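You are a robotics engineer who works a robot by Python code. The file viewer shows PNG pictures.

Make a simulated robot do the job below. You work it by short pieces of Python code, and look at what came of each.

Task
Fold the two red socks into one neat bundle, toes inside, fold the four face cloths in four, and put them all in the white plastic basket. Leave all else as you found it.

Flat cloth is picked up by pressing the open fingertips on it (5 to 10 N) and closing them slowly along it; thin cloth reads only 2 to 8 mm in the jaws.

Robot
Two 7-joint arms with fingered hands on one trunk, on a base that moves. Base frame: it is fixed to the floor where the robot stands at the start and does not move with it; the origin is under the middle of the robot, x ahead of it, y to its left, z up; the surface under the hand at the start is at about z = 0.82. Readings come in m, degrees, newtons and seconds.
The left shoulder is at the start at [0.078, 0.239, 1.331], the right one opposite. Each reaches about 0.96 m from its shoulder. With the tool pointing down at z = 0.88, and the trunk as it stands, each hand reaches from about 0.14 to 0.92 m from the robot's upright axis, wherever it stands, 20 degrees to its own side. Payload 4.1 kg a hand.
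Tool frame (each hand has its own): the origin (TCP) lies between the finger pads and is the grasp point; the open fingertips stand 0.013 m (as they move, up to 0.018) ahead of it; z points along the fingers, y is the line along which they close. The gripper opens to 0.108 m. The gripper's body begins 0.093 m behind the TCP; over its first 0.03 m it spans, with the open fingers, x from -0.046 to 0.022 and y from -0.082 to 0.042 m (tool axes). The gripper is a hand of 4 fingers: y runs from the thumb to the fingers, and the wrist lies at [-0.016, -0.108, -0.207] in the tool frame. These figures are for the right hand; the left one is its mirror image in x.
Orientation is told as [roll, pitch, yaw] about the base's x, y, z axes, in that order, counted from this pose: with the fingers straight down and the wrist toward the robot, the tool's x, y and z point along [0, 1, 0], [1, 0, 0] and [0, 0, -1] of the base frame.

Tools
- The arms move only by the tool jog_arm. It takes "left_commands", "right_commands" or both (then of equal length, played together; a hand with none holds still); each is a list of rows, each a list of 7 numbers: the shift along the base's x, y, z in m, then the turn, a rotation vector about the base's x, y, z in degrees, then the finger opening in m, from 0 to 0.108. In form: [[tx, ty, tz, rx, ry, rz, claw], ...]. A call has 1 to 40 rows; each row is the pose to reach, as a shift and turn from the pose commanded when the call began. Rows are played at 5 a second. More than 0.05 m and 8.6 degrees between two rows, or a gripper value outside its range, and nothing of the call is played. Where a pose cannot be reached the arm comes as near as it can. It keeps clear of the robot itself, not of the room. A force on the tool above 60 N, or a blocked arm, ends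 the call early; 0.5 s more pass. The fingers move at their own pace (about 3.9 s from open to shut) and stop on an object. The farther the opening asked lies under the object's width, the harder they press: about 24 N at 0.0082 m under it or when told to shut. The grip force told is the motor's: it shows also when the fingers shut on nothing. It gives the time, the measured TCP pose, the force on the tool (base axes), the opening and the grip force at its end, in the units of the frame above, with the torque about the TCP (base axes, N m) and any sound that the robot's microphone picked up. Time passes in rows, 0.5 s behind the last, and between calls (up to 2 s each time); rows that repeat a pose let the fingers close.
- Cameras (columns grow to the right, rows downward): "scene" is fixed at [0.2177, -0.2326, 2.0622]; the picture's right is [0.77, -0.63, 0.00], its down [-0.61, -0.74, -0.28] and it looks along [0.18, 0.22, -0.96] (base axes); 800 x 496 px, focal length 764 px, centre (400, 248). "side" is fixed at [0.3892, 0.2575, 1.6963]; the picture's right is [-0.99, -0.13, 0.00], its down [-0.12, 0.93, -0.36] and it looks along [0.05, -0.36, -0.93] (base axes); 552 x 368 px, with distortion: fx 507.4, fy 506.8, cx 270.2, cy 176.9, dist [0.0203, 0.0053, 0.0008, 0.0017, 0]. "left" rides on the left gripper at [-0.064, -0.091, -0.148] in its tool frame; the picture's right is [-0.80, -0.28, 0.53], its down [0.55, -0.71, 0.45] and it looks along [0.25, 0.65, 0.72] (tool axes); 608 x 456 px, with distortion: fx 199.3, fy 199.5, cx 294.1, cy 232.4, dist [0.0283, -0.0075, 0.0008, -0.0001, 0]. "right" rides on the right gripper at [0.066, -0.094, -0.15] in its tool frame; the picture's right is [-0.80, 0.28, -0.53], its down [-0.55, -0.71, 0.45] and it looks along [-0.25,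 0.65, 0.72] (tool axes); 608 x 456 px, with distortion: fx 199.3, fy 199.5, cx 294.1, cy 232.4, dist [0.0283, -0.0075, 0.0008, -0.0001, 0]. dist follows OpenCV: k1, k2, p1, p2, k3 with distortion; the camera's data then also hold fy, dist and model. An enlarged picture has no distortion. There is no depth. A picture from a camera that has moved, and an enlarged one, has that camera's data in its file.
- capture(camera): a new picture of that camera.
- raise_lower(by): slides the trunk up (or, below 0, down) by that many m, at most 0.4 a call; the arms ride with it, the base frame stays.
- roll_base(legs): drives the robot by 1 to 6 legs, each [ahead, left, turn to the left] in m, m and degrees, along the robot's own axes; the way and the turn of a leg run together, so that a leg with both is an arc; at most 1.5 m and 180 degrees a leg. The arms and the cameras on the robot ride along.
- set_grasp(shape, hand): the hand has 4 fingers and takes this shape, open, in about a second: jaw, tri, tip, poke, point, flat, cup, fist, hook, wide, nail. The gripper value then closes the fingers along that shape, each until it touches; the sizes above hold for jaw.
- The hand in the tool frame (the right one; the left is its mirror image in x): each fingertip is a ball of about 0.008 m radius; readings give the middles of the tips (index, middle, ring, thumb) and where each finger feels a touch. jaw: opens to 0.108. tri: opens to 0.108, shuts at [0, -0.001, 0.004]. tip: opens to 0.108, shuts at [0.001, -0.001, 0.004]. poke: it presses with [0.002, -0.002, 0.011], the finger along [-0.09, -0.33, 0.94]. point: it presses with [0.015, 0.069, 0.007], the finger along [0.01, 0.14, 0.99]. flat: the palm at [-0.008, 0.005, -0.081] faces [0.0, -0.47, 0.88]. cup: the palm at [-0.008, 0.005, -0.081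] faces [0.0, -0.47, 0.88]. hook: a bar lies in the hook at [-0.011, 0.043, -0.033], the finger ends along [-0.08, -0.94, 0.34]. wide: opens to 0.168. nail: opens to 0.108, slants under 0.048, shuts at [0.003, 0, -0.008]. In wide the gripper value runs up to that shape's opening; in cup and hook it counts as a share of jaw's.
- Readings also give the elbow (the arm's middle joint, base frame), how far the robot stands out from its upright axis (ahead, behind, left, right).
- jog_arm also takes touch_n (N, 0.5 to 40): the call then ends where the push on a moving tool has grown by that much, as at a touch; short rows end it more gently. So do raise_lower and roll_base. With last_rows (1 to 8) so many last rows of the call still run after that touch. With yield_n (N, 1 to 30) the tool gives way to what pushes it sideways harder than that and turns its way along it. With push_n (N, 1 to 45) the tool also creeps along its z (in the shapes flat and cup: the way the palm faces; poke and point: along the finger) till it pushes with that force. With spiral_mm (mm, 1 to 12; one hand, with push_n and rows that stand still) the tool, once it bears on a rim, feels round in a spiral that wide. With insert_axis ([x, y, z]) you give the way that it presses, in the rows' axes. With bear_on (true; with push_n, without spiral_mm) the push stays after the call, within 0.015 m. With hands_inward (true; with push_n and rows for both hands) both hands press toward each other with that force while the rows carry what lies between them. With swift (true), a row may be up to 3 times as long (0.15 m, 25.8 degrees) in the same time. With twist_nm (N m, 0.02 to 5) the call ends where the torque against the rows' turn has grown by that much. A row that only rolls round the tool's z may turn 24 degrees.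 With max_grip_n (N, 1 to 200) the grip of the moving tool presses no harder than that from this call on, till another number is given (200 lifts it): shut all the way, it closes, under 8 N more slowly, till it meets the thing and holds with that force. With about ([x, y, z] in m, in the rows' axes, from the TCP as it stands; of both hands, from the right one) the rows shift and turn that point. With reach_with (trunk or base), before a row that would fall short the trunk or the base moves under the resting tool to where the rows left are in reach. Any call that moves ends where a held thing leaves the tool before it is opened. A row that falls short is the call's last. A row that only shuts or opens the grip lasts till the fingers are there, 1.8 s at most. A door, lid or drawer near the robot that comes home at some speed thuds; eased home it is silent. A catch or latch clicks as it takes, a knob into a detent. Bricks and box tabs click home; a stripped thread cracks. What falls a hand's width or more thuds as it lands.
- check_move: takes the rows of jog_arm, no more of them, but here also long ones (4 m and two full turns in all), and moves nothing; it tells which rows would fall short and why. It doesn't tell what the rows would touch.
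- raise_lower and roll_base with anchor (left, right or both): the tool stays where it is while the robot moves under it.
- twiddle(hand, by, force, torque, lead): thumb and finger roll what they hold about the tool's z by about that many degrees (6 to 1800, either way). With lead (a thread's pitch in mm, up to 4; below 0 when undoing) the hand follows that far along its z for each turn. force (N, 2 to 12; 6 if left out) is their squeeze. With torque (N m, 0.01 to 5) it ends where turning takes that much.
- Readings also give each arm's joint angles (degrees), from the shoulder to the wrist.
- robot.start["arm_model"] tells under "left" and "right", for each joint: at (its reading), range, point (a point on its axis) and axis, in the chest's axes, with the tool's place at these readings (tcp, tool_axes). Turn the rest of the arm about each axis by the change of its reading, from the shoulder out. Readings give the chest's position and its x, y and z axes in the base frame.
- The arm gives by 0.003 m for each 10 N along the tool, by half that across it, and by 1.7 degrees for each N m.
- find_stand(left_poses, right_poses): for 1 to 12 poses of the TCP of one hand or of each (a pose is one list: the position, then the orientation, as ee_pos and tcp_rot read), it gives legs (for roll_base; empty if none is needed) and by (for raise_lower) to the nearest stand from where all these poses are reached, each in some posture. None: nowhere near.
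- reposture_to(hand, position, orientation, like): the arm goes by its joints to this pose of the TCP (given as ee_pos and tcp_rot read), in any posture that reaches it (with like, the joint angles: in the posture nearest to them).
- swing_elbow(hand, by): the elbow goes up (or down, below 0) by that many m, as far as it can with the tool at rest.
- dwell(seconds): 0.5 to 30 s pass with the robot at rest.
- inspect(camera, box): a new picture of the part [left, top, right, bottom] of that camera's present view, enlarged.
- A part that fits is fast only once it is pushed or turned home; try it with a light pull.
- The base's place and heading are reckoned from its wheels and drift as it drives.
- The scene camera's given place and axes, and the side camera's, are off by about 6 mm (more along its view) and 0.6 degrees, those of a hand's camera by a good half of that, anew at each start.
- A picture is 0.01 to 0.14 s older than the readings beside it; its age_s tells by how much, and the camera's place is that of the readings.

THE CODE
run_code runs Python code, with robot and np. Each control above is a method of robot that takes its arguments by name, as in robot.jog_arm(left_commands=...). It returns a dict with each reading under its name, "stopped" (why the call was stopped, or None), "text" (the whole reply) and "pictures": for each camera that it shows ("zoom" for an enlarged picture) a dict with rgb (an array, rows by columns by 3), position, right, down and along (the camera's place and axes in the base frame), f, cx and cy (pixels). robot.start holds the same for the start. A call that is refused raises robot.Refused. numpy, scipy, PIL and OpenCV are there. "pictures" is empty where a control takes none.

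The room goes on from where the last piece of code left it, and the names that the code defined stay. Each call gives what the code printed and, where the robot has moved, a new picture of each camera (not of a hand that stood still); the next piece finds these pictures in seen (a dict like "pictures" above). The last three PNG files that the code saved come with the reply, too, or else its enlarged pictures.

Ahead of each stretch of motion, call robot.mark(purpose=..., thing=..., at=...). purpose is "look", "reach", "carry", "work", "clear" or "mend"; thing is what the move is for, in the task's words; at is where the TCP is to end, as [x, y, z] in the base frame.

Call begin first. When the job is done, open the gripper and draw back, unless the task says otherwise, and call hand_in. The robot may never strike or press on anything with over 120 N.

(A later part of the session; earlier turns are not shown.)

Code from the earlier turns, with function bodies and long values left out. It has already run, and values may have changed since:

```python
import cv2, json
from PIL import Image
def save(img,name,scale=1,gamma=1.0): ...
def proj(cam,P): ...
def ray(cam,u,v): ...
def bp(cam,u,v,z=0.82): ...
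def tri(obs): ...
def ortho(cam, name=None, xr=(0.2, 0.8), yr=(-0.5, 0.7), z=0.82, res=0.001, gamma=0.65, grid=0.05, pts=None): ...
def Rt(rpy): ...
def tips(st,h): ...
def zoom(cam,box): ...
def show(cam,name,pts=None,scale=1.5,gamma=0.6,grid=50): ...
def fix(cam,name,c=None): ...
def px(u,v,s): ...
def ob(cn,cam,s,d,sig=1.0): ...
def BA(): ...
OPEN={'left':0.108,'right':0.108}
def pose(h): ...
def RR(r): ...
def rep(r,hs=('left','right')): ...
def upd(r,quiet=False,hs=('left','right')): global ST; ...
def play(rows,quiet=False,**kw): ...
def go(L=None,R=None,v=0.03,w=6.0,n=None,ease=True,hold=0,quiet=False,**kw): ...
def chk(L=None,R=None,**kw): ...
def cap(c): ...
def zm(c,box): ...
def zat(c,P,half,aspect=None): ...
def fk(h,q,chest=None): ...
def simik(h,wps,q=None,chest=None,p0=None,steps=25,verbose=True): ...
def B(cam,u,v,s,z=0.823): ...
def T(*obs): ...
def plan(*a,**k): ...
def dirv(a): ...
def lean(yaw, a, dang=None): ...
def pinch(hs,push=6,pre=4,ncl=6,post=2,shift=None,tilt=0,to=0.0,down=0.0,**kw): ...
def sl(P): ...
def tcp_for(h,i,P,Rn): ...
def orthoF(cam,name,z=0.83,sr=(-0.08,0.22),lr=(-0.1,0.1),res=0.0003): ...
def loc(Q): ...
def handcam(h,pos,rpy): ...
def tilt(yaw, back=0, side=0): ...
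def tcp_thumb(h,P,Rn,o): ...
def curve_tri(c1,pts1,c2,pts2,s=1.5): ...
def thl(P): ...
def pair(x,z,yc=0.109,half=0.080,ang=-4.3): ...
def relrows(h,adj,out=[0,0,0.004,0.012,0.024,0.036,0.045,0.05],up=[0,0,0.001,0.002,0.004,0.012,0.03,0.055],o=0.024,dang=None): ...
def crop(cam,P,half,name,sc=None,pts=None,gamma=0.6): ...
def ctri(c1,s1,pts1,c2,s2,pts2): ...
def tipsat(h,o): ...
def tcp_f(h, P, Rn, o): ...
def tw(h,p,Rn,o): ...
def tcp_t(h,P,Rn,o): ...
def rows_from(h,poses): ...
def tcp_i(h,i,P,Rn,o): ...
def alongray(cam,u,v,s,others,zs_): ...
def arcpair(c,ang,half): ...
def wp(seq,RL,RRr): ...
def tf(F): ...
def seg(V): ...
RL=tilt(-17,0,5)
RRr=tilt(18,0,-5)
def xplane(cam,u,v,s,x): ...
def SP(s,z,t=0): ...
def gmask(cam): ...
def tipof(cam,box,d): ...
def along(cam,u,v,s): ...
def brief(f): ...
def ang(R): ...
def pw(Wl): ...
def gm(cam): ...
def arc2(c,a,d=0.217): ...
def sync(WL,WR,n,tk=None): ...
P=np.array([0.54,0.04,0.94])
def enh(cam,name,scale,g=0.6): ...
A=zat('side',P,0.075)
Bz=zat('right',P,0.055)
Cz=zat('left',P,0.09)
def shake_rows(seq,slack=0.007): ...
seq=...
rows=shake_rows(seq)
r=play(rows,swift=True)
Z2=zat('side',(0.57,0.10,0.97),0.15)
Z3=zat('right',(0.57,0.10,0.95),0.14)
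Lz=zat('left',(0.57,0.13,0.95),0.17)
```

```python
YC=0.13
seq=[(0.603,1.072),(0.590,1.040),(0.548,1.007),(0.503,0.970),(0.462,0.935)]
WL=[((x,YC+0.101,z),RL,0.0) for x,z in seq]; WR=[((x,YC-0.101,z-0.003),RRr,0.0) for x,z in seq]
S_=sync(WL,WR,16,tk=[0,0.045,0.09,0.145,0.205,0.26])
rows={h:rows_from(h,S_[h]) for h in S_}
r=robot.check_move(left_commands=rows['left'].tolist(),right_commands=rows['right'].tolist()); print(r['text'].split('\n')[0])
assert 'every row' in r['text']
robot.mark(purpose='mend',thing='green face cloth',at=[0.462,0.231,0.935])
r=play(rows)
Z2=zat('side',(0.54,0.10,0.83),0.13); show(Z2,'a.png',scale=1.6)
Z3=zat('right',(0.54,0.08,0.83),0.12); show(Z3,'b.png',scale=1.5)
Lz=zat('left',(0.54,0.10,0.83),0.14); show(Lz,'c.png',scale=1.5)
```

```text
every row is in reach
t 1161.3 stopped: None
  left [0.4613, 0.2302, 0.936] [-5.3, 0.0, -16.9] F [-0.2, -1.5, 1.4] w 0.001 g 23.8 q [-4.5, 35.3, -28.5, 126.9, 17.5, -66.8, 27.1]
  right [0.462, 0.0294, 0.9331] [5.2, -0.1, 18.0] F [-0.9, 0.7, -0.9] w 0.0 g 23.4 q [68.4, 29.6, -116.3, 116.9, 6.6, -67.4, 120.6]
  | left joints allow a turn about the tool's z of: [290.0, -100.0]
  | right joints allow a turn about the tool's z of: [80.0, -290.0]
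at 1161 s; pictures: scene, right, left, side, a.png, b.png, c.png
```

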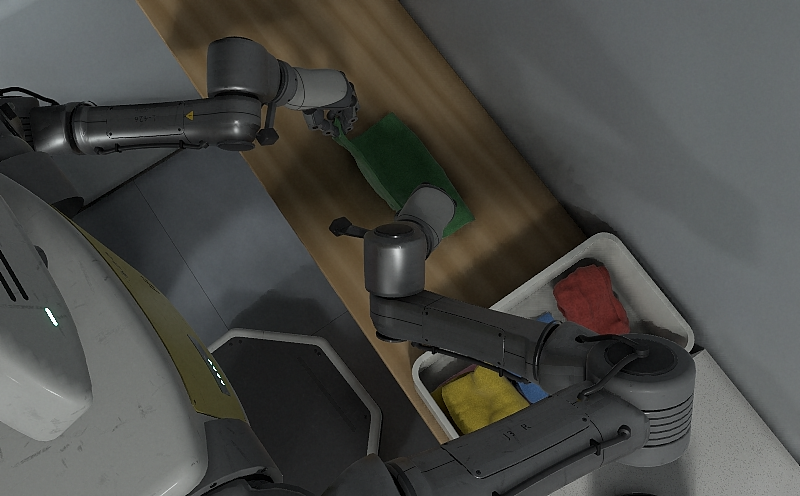

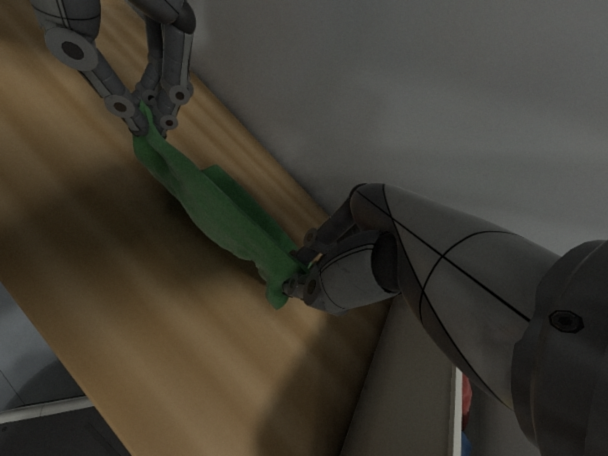

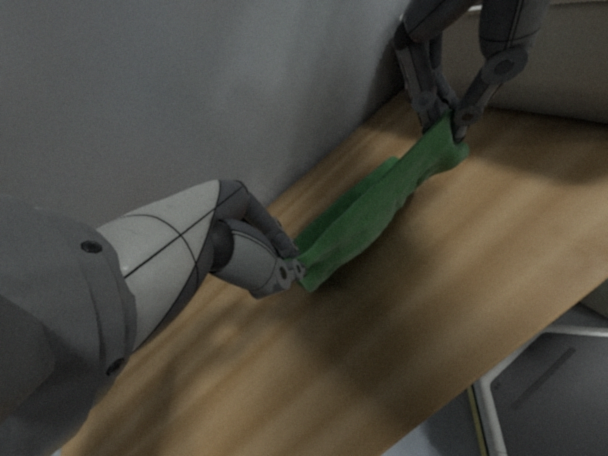

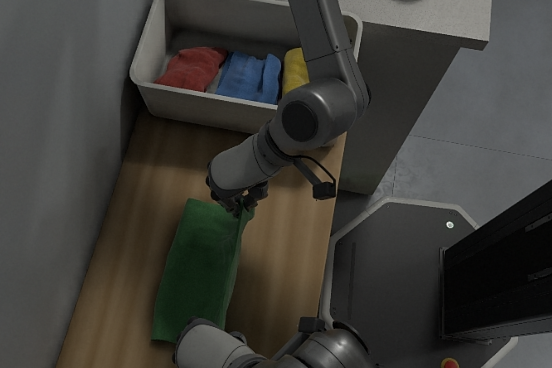

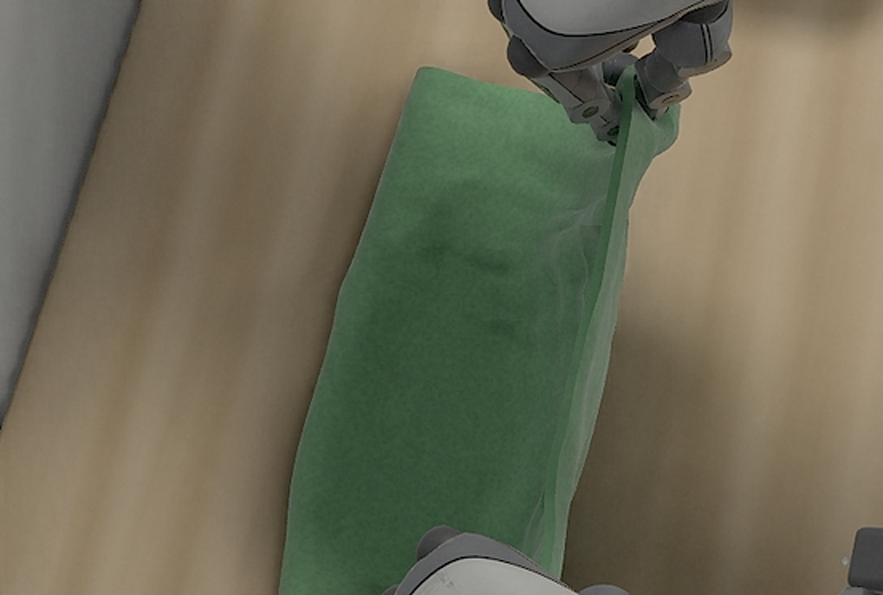

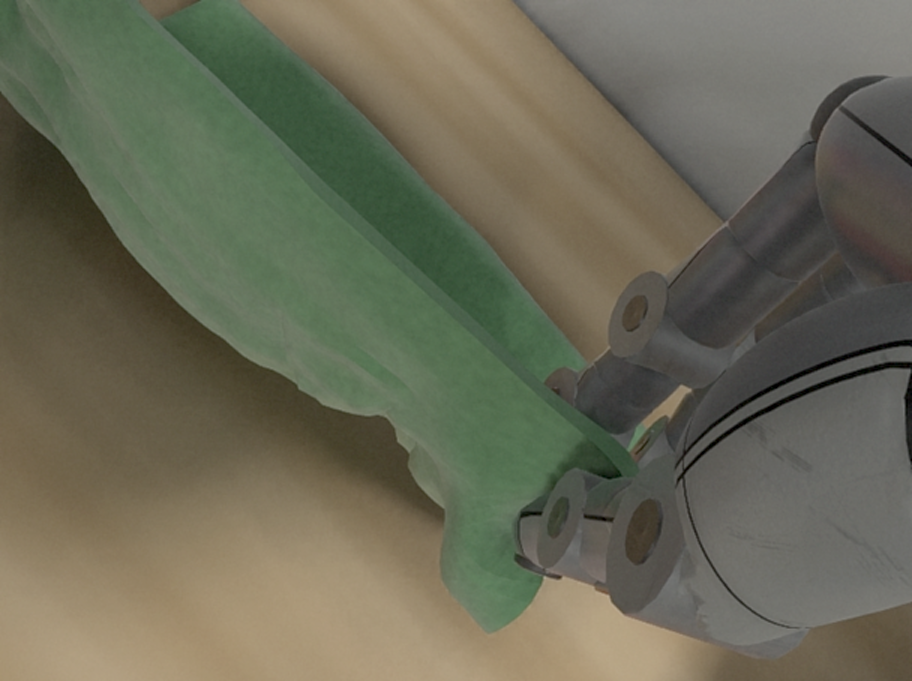

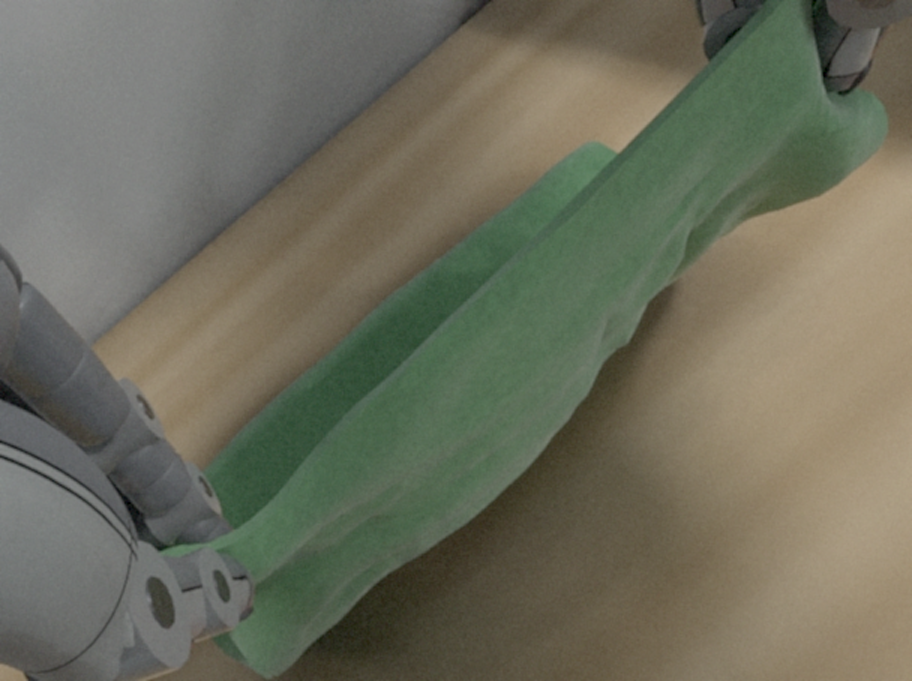

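```python
Cd=cap('side')
print('far R',B(Z2,424,68,1.6,0.826),'edge mid',B(Z2,340,290,1.6,0.826),B(Z2,281,590,1.6,0.826))
print('far L',B(Cd,152,339,1,0.826))
print('tri farR',T((Z2,424,68,1.6),(Lz,597,143,1.5)))
A=zat('side',B(Z2,440,110,1.6,0.826),0.06); show(A,'a.png',scale=1.6)
Bz=zat('side',B(Cd,165,325,1,0.826),0.06); show(Bz,'b.png',scale=1.6)
Cz=zat('scene',(0.53,0.12,0.83),0.12); show(Cz,'c.png',scale=1.2)
```

```text
far R [ 0.5672 -0.0051  0.826 ] edge mid [0.5852 0.1017 0.826 ] [0.5847 0.2303 0.826 ]
far L [0.5828 0.2399 0.826 ]
tri farR (array([ 0.565 , -0.0044,  0.832 ]), np.float64(2.6))
at 1161 s; pictures: a.png, b.png, c.png
```

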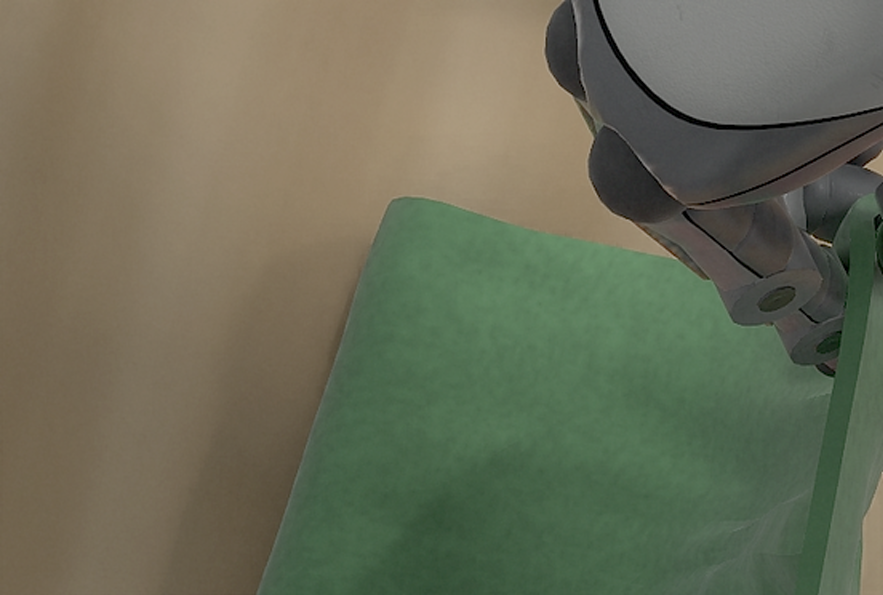

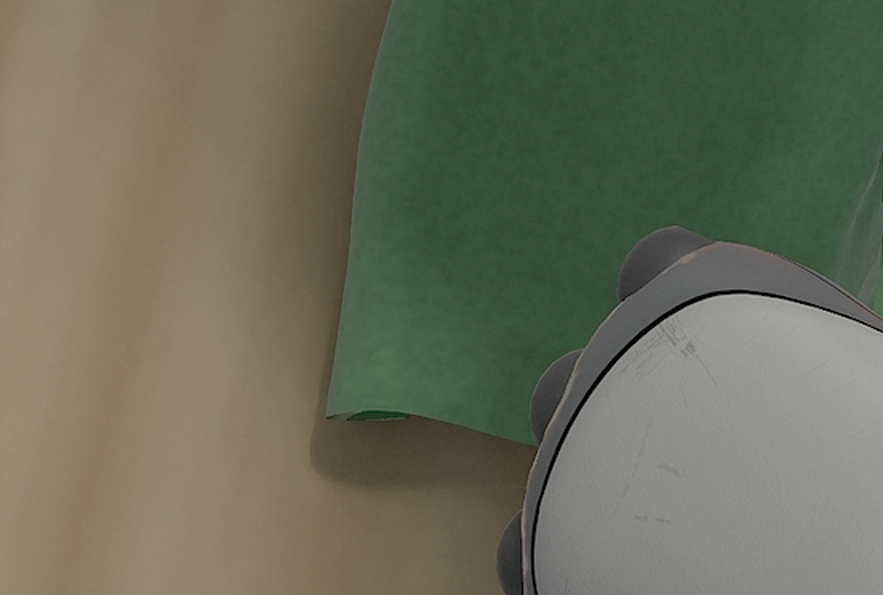

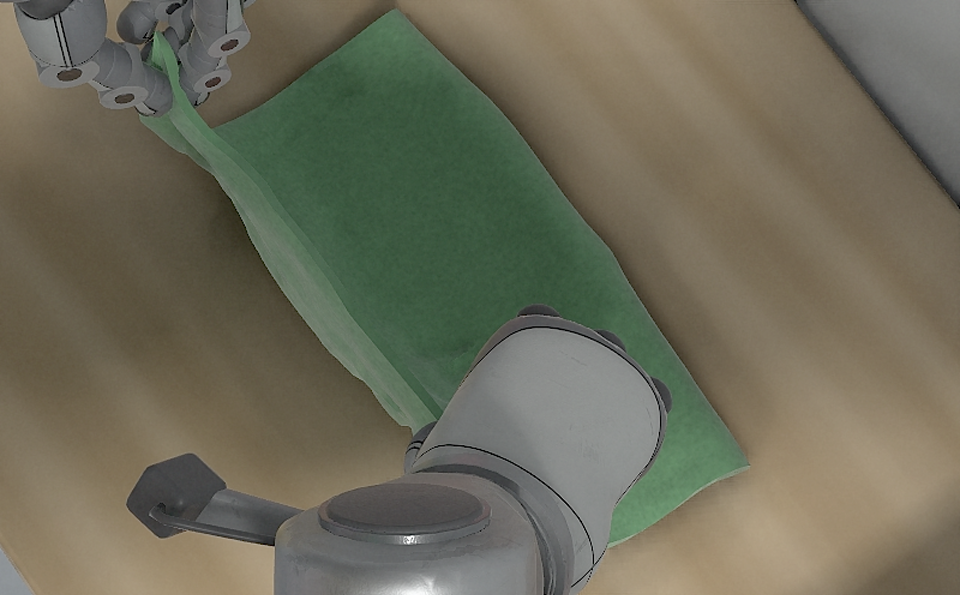

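```python
A=zat('scene',(0.545,0.0,0.826),0.068); enh(A,'a.png',1.2)
Bz=zat('side',(0.555,0.235,0.826),0.055); enh(Bz,'b.png',1.6)
Cz=zat('side',(0.53,0.08,0.826),0.10); enh(Cz,'c.png',1.6,g=0.8)
for h in ('left','right'): print(h,np.round(pose(h)[0],4))
```

```text
left [0.4613 0.2302 0.936 ]
right [0.462  0.0294 0.9331]
at 1161 s; pictures: a.png, b.png, c.png
```

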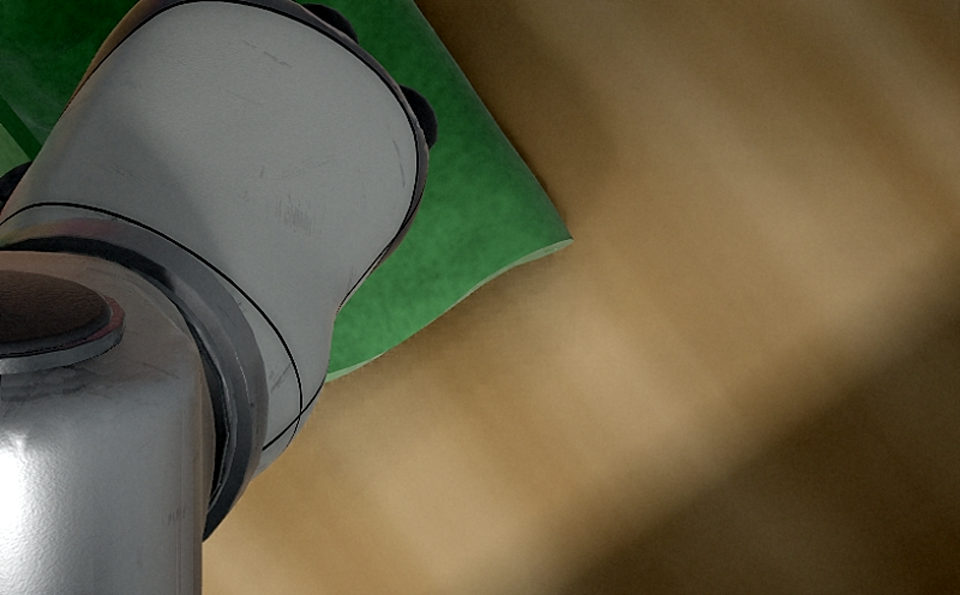

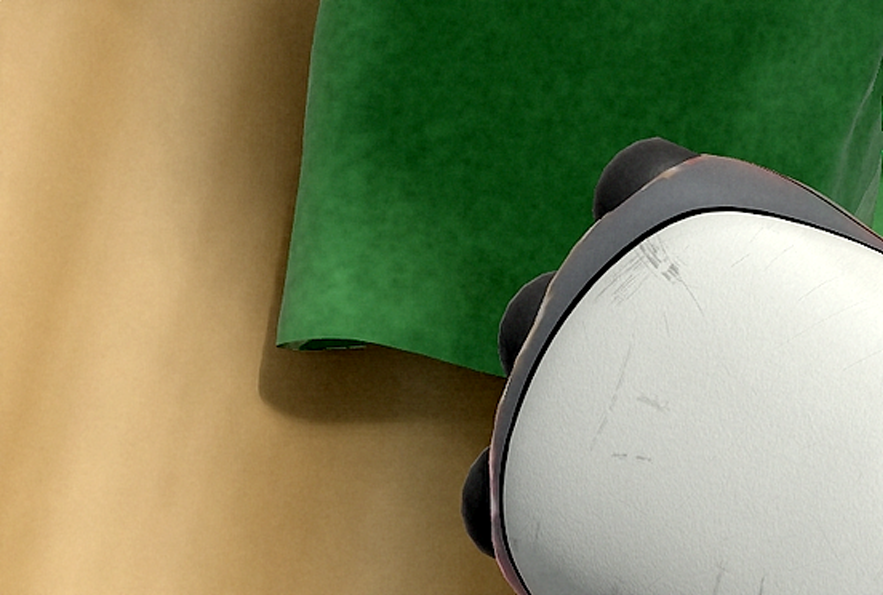

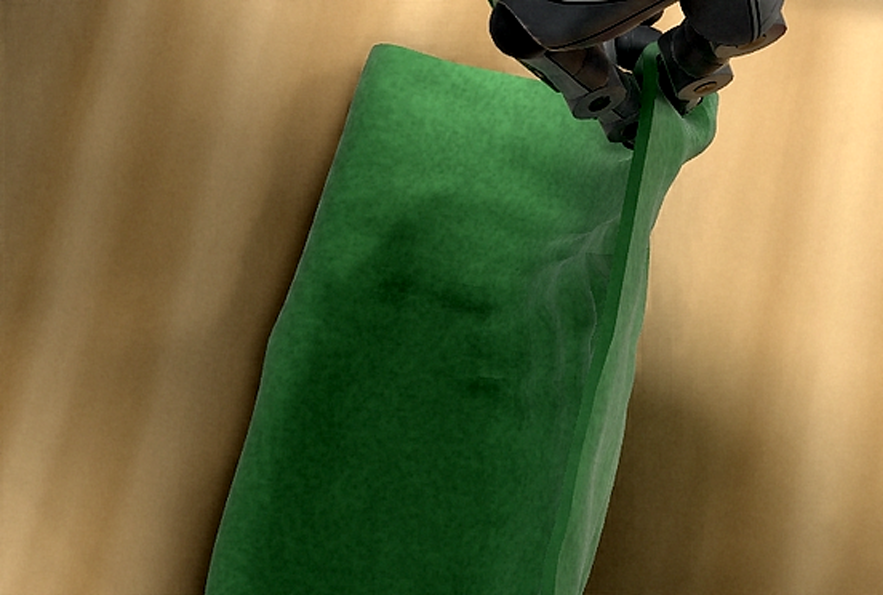

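```python
seq=[(0.505,0.990),(0.555,1.045),(0.607,1.078)]
WL=[((x,YC+0.101,z),RL,0.0) for x,z in seq]; WR=[((x,YC-0.101,z-0.003),RRr,0.0) for x,z in seq]
S_=sync(WL,WR,9,tk=[0,0.07,0.145,0.205])
rows={h:rows_from(h,S_[h]) for h in S_}
r=robot.check_move(left_commands=rows['left'].tolist(),right_commands=rows['right'].tolist()); print(r['text'].split('\n')[0])
assert 'every row' in r['text']
robot.mark(purpose='mend',thing='green face cloth',at=[0.607,0.231,1.078])
r=play(rows)
Z2=zat('side',(0.59,0.11,0.93),0.14); show(Z2,'a.png',scale=1.6)
Z3=zat('right',(0.59,0.10,0.90),0.14); show(Z3,'b.png',scale=1.5)
Lz=zat('left',(0.59,0.12,0.90),0.16); show(Lz,'c.png',scale=1.5)
```

```text
every row is in reach
t 1163.8 stopped: None
  left [0.6071, 0.2316, 1.078] [-4.7, 0.4, -17.0] F [-1.0, -1.7, 0.8] w 0.001 g 23.8 q [22.7, 37.9, -23.0, 120.0, 35.7, -82.8, 29.5]
  right [0.6075, 0.0288, 1.0754] [4.8, 0.1, 18.1] F [-1.5, 3.0, 0.6] w 0.0 g 24.0 q [87.8, 37.1, -109.3, 112.5, 31.6, -52.0, 107.6]
  | left joints allow a turn about the tool's z of: [220.0, -60.0]
  | right joints allow a turn about the tool's z of: [100.0, -250.0]
at 1166 s; pictures: scene, right, left, side, a.png, b.png, c.png
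```

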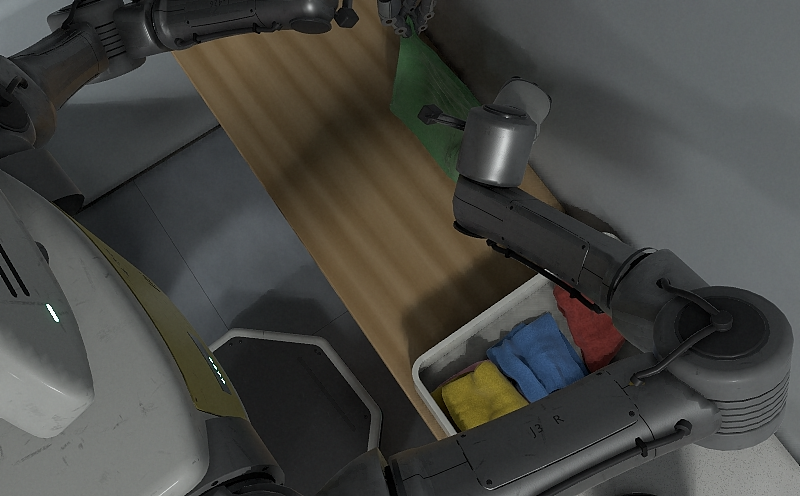

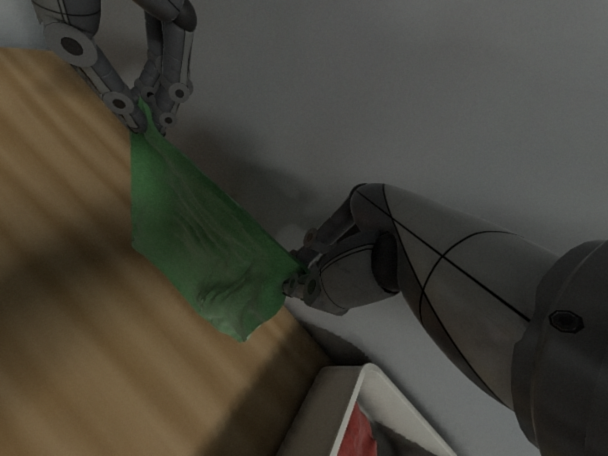

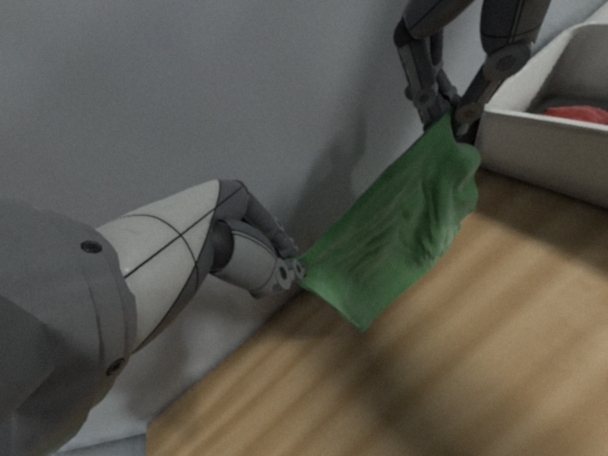

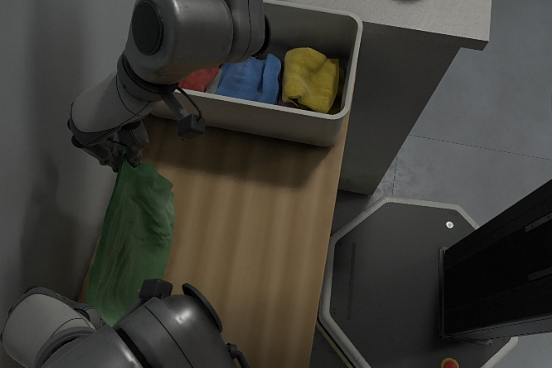

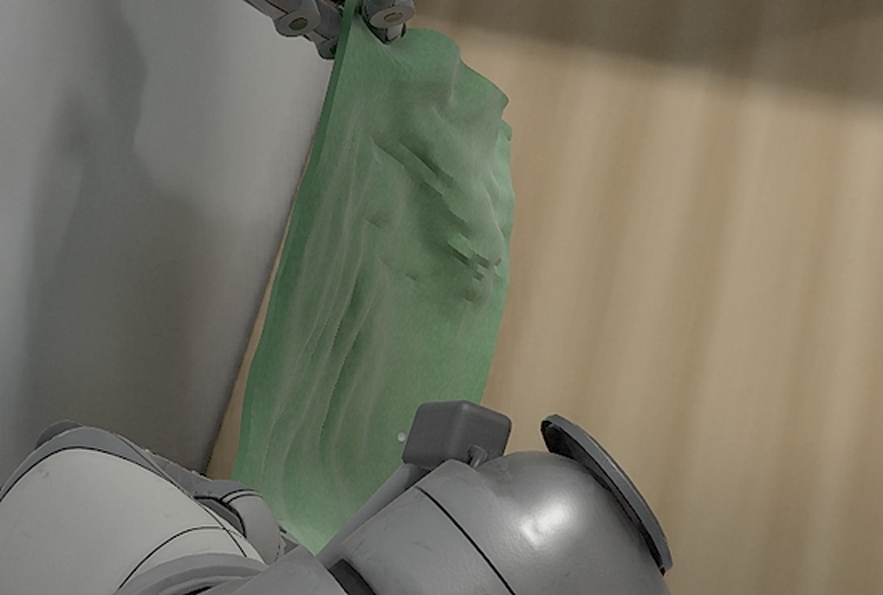

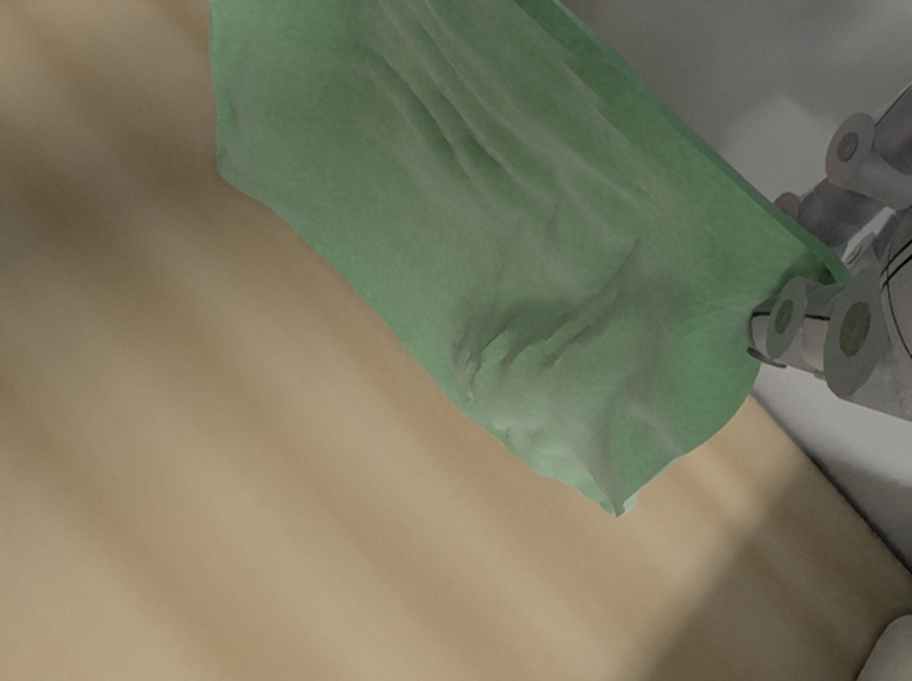

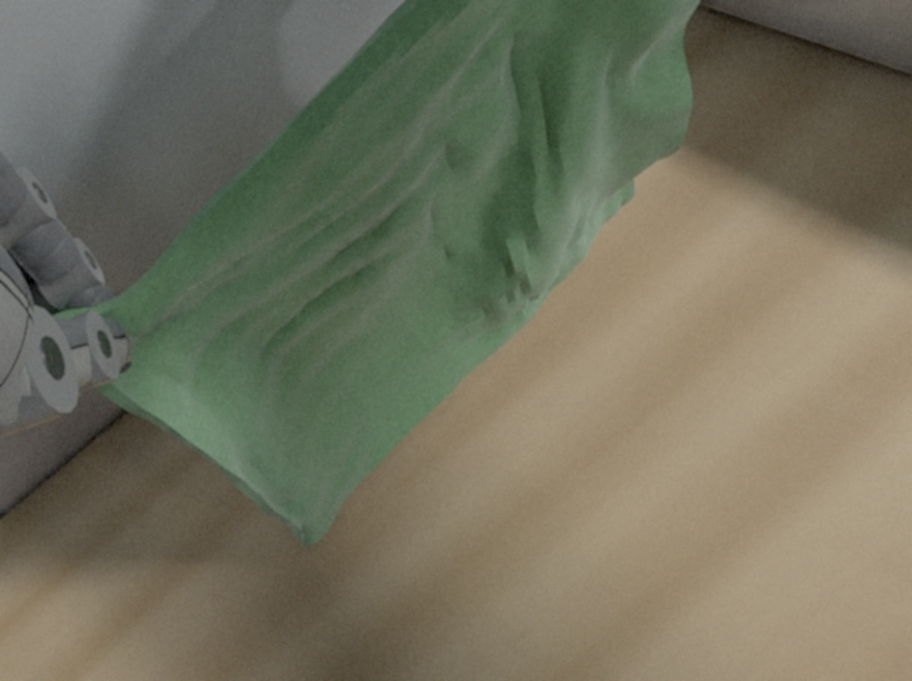

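```python
print('BL',T((Z3,220,175,1.5),(Lz,311,543,1.5)))
print('BR',T((Z3,627,513,1.5),(Lz,633,197,1.5)),T((Z3,627,513,1.5),(Z2,511,125,1.6)),T((Lz,633,197,1.5),(Z2,511,125,1.6)))
print('side bulge',T((Z3,617,515,1.5),(Z2,508,103,1.6)),T((Lz,686,140,1.5),(Z2,508,103,1.6)))
print('crinkle',T((Z3,470,385,1.5),(Z2,483,268,1.6),(Lz,517,285,1.5)))
print('edge')
e=ctri(Z3,1.5,[(270,207),(330,265),(385,320),(430,372),(470,415),(510,450),(540,475),(580,490)],Lz,1.5,[(311,543),(345,495),(400,440),(465,378),(520,330),(570,270),(600,232),(633,197)])
A=zat('left',(0.585,0.22,0.865),0.05); show(A,'a.png',scale=1.5)
Bz=zat('left',(0.58,0.03,0.89),0.07); show(Bz,'b.png',scale=1.5)
Cz=zat('side',(0.58,0.04,0.89),0.06); show(Cz,'c.png',scale=1.6)
```

```text
BL (array([0.5871, 0.2391, 0.8396]), np.float64(0.7))
BR (array([ 0.5995, -0.0054,  0.8581]), np.float64(5.7)) (array([ 0.5995, -0.0058,  0.8509]), np.float64(7.7)) (array([0.5907, 0.0008, 0.8673]), np.float64(2.2))
side bulge (array([0.5801, 0.0086, 0.9293]), np.float64(3.6)) (array([0.5731, 0.0152, 0.9488]), np.float64(0.4))
crinkle (array([0.5865, 0.0836, 0.8965]), np.float64(6.6))
edge
(270, 207) [0.592 0.212 0.842] 0.0
(330, 265) [0.625 0.218 0.695] 0.0
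(385, 320) [0.699 0.238 0.364] 0.0
(430, 372) [0.586 0.101 0.864] 0.0
(470, 415) [0.595 0.078 0.823] 0.4
(510, 450) [0.616 0.052 0.734] 0.0
(540, 475) [0.656 0.02  0.565] 0.0
(580, 490) [0.59  0.02  0.883] 1.9
at 1167 s; pictures: a.png, b.png, c.png
```

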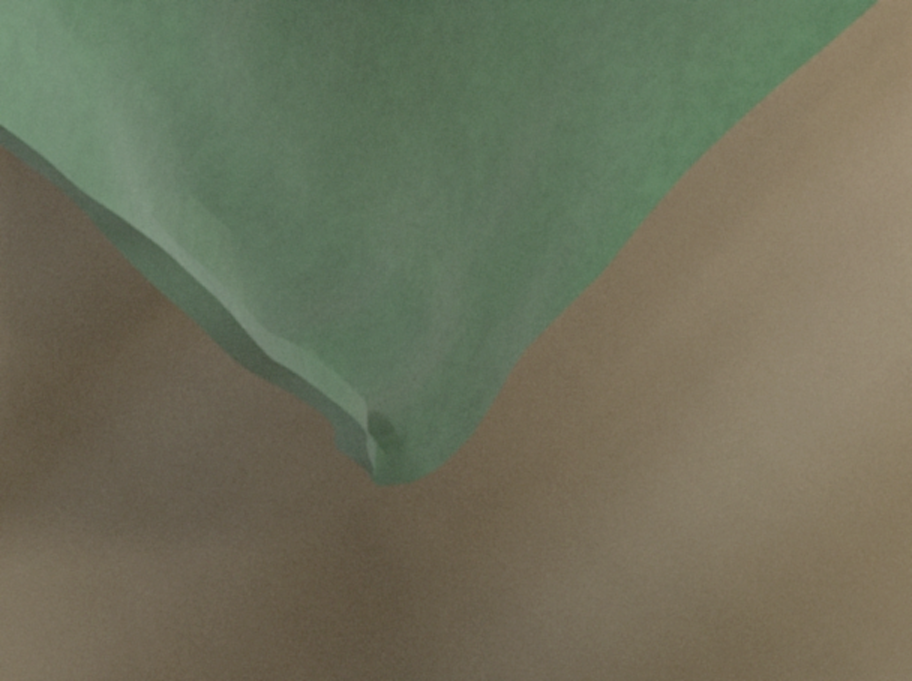

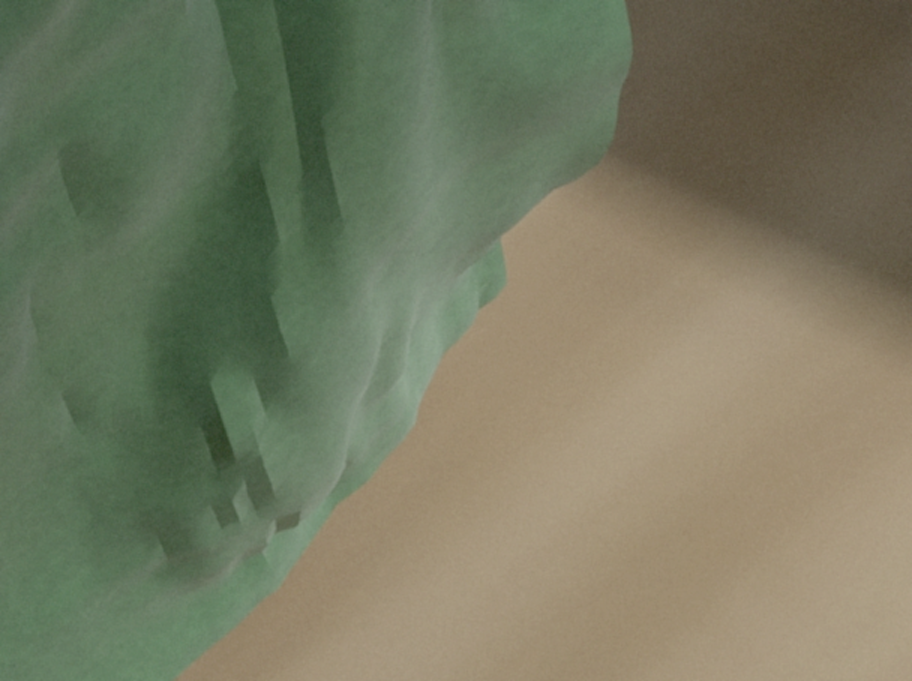

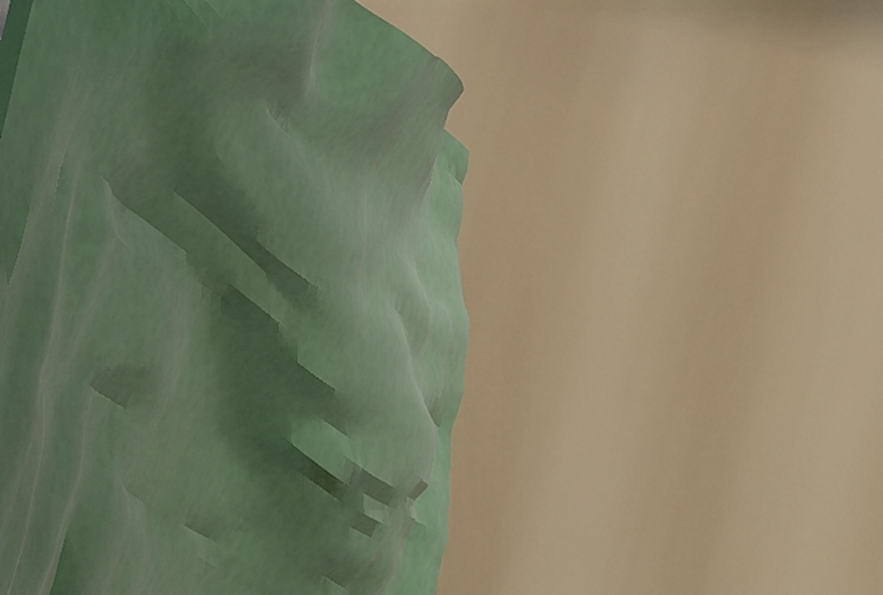

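```python
seq=[(0.596,1.057,1.042),(0.560,1.044,1.028),(0.520,1.028,1.014),(0.478,0.992,0.984),(0.445,0.948,0.944)]
WL=[((x,YC+0.100,zl),RL,0.0) for x,zl,zr in seq]; WR=[((x,YC-0.101,zr),RRr,0.0) for x,zl,zr in seq]
S_=sync(WL,WR,15,tk=[0,0.028,0.066,0.11,0.162,0.215])
rows={h:rows_from(h,S_[h]) for h in S_}
r=robot.check_move(left_commands=rows['left'].tolist(),right_commands=rows['right'].tolist()); print(r['text'].split('\n')[0])
assert 'every row' in r['text']
robot.mark(purpose='mend',thing='green face cloth',at=[0.445,0.23,0.948])
r=play(rows)
Z2=zat('side',(0.52,0.12,0.83),0.15); show(Z2,'a.png',scale=1.6)
Z1=zat('scene',(0.52,0.12,0.83),0.13); show(Z1,'b.png',scale=1.2)
Lz=zat('left',(0.52,0.10,0.83),0.14); show(Lz,'c.png',scale=1.5)
```

```text
every row is in reach
t 1170.8 stopped: None
  left [0.4446, 0.2304, 0.9473] [-5.0, -0.2, -17.0] F [0.0, -1.4, 1.2] w 0.001 g 24.1 q [-6.3, 36.2, -28.4, 130.6, 16.5, -68.2, 27.9]
  right [0.4438, 0.0288, 0.9432] [5.2, 0.1, 18.0] F [-3.0, 1.7, 0.6] w 0.0 g 24.5 q [68.7, 29.7, -116.7, 120.6, 6.5, -70.7, 121.4]
  | left joints allow a turn about the tool's z of: [290.0, -100.0]
  | right joints allow a turn about the tool's z of: [80.0, -290.0]
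at 1171 s; pictures: scene, right, left, side, a.png, b.png, c.png
```

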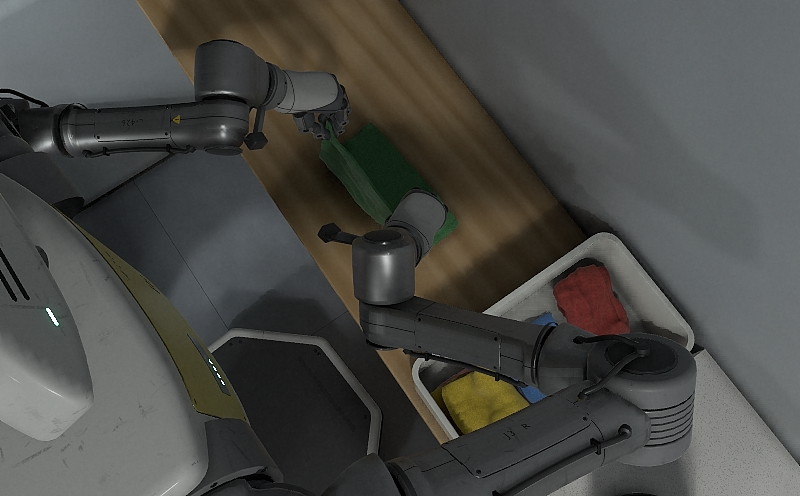

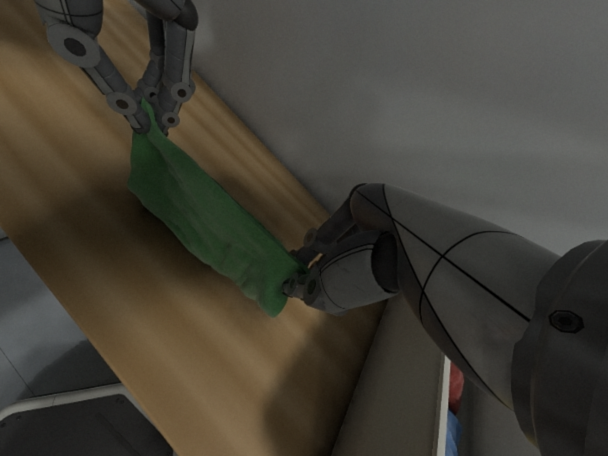

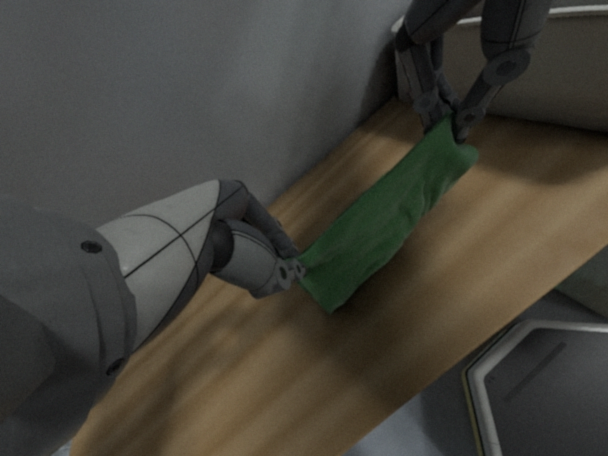

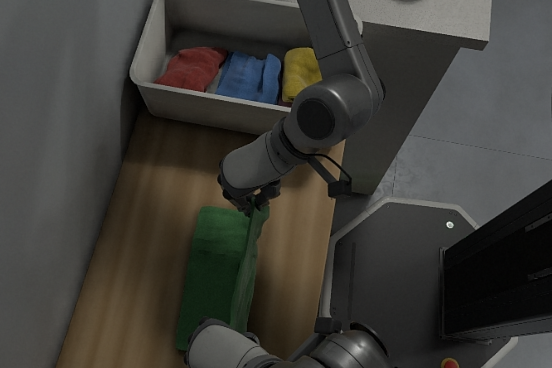

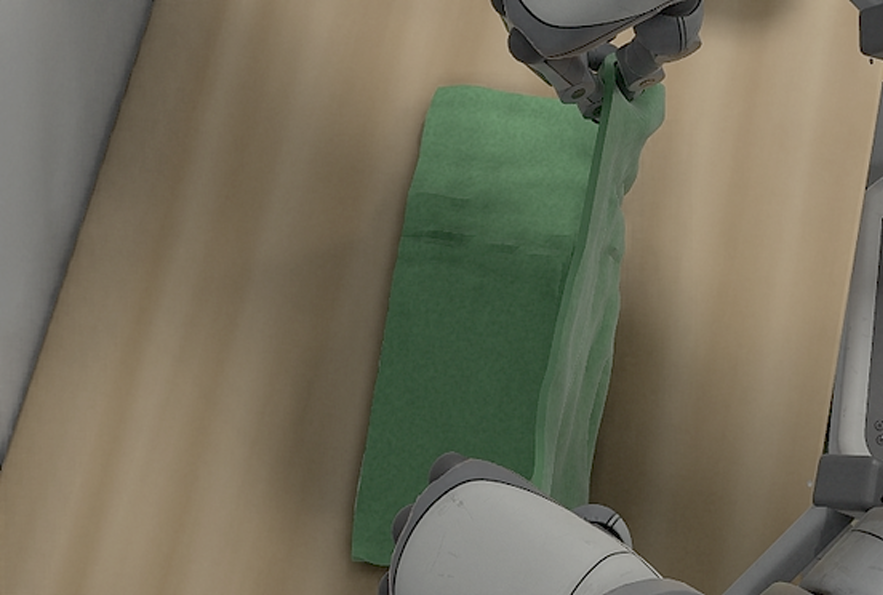

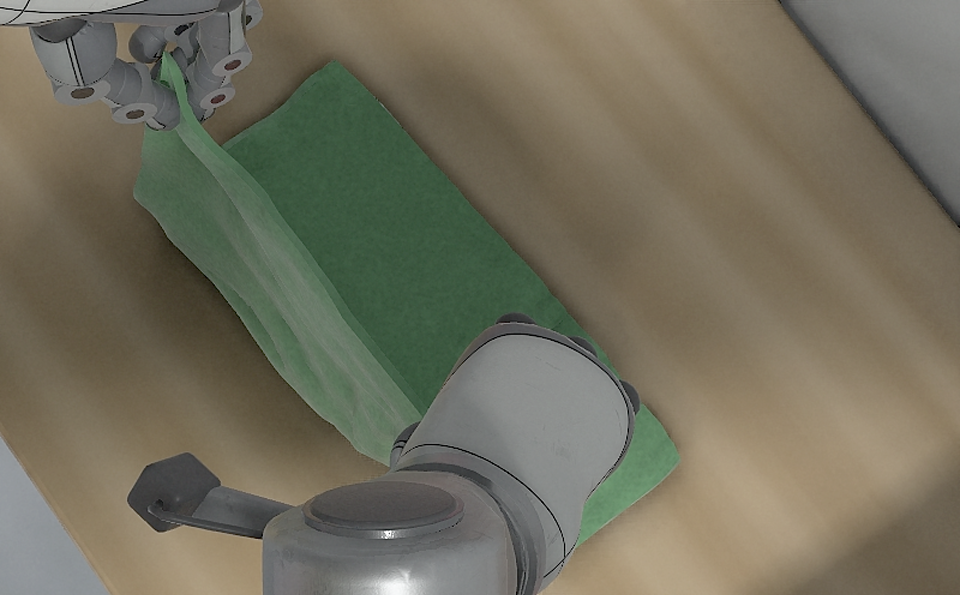

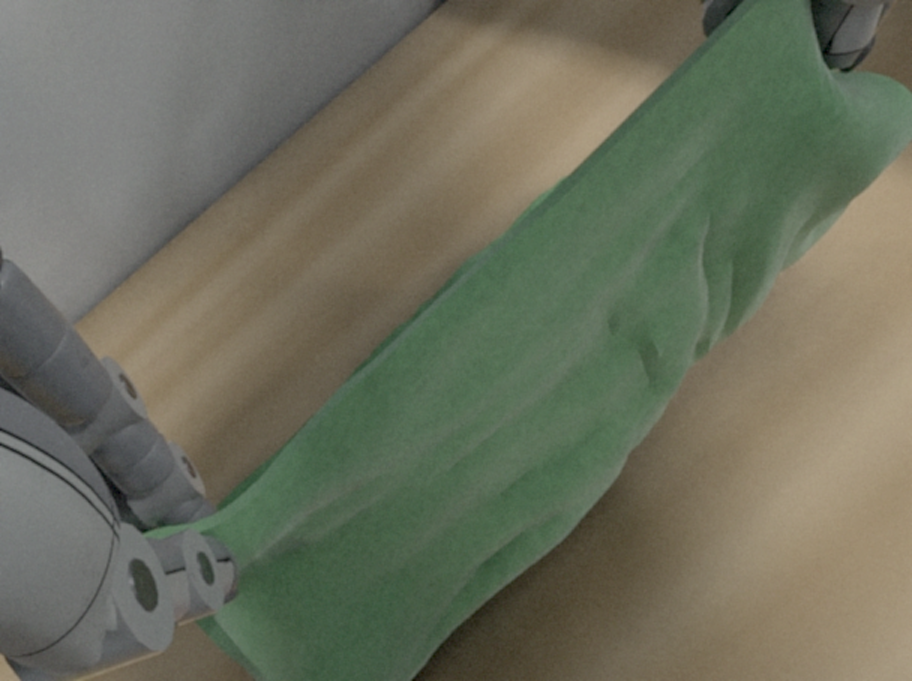

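```python
cR=B(Z2,437,88,1.6,0.825); cL=B(Z2,351,560,1.6,0.825)
print('side',cR,cL); print('scene',B(Z1,679,460,1.2,0.825),B(Z1,335,60,1.2,0.825))
print('tri',T((Z2,437,88,1.6),(Z1,679,460,1.2)),T((Z2,351,560,1.6),(Z1,335,60,1.2)))
print('top corners R',T((Z2,610,54,1.6),(Lz,780,-20,1.5)))
A=zat('side',cR+[-0.02,0.03,0],0.06); enh(A,'a.png',1.6)
Bz=zat('side',cL+[-0.02,-0.02,0],0.055); enh(Bz,'b.png',1.6)
Cz=zat('scene',cR+[-0.02,0.01,0],0.068); enh(Cz,'c.png',1.2)
```

```text
side [0.5429 0.0077 0.825 ] [0.5426 0.2498 0.825 ]
scene [0.5419 0.0093 0.825 ] [0.5429 0.2503 0.825 ]
tri (array([0.5418, 0.0086, 0.8278]), np.float64(1.0)) (array([0.5424, 0.2498, 0.8263]), np.float64(0.2))
top corners R (array([0.4491, 0.0207, 0.9481]), np.float64(21.8))
at 1171 s; pictures: a.png, b.png, c.png
```

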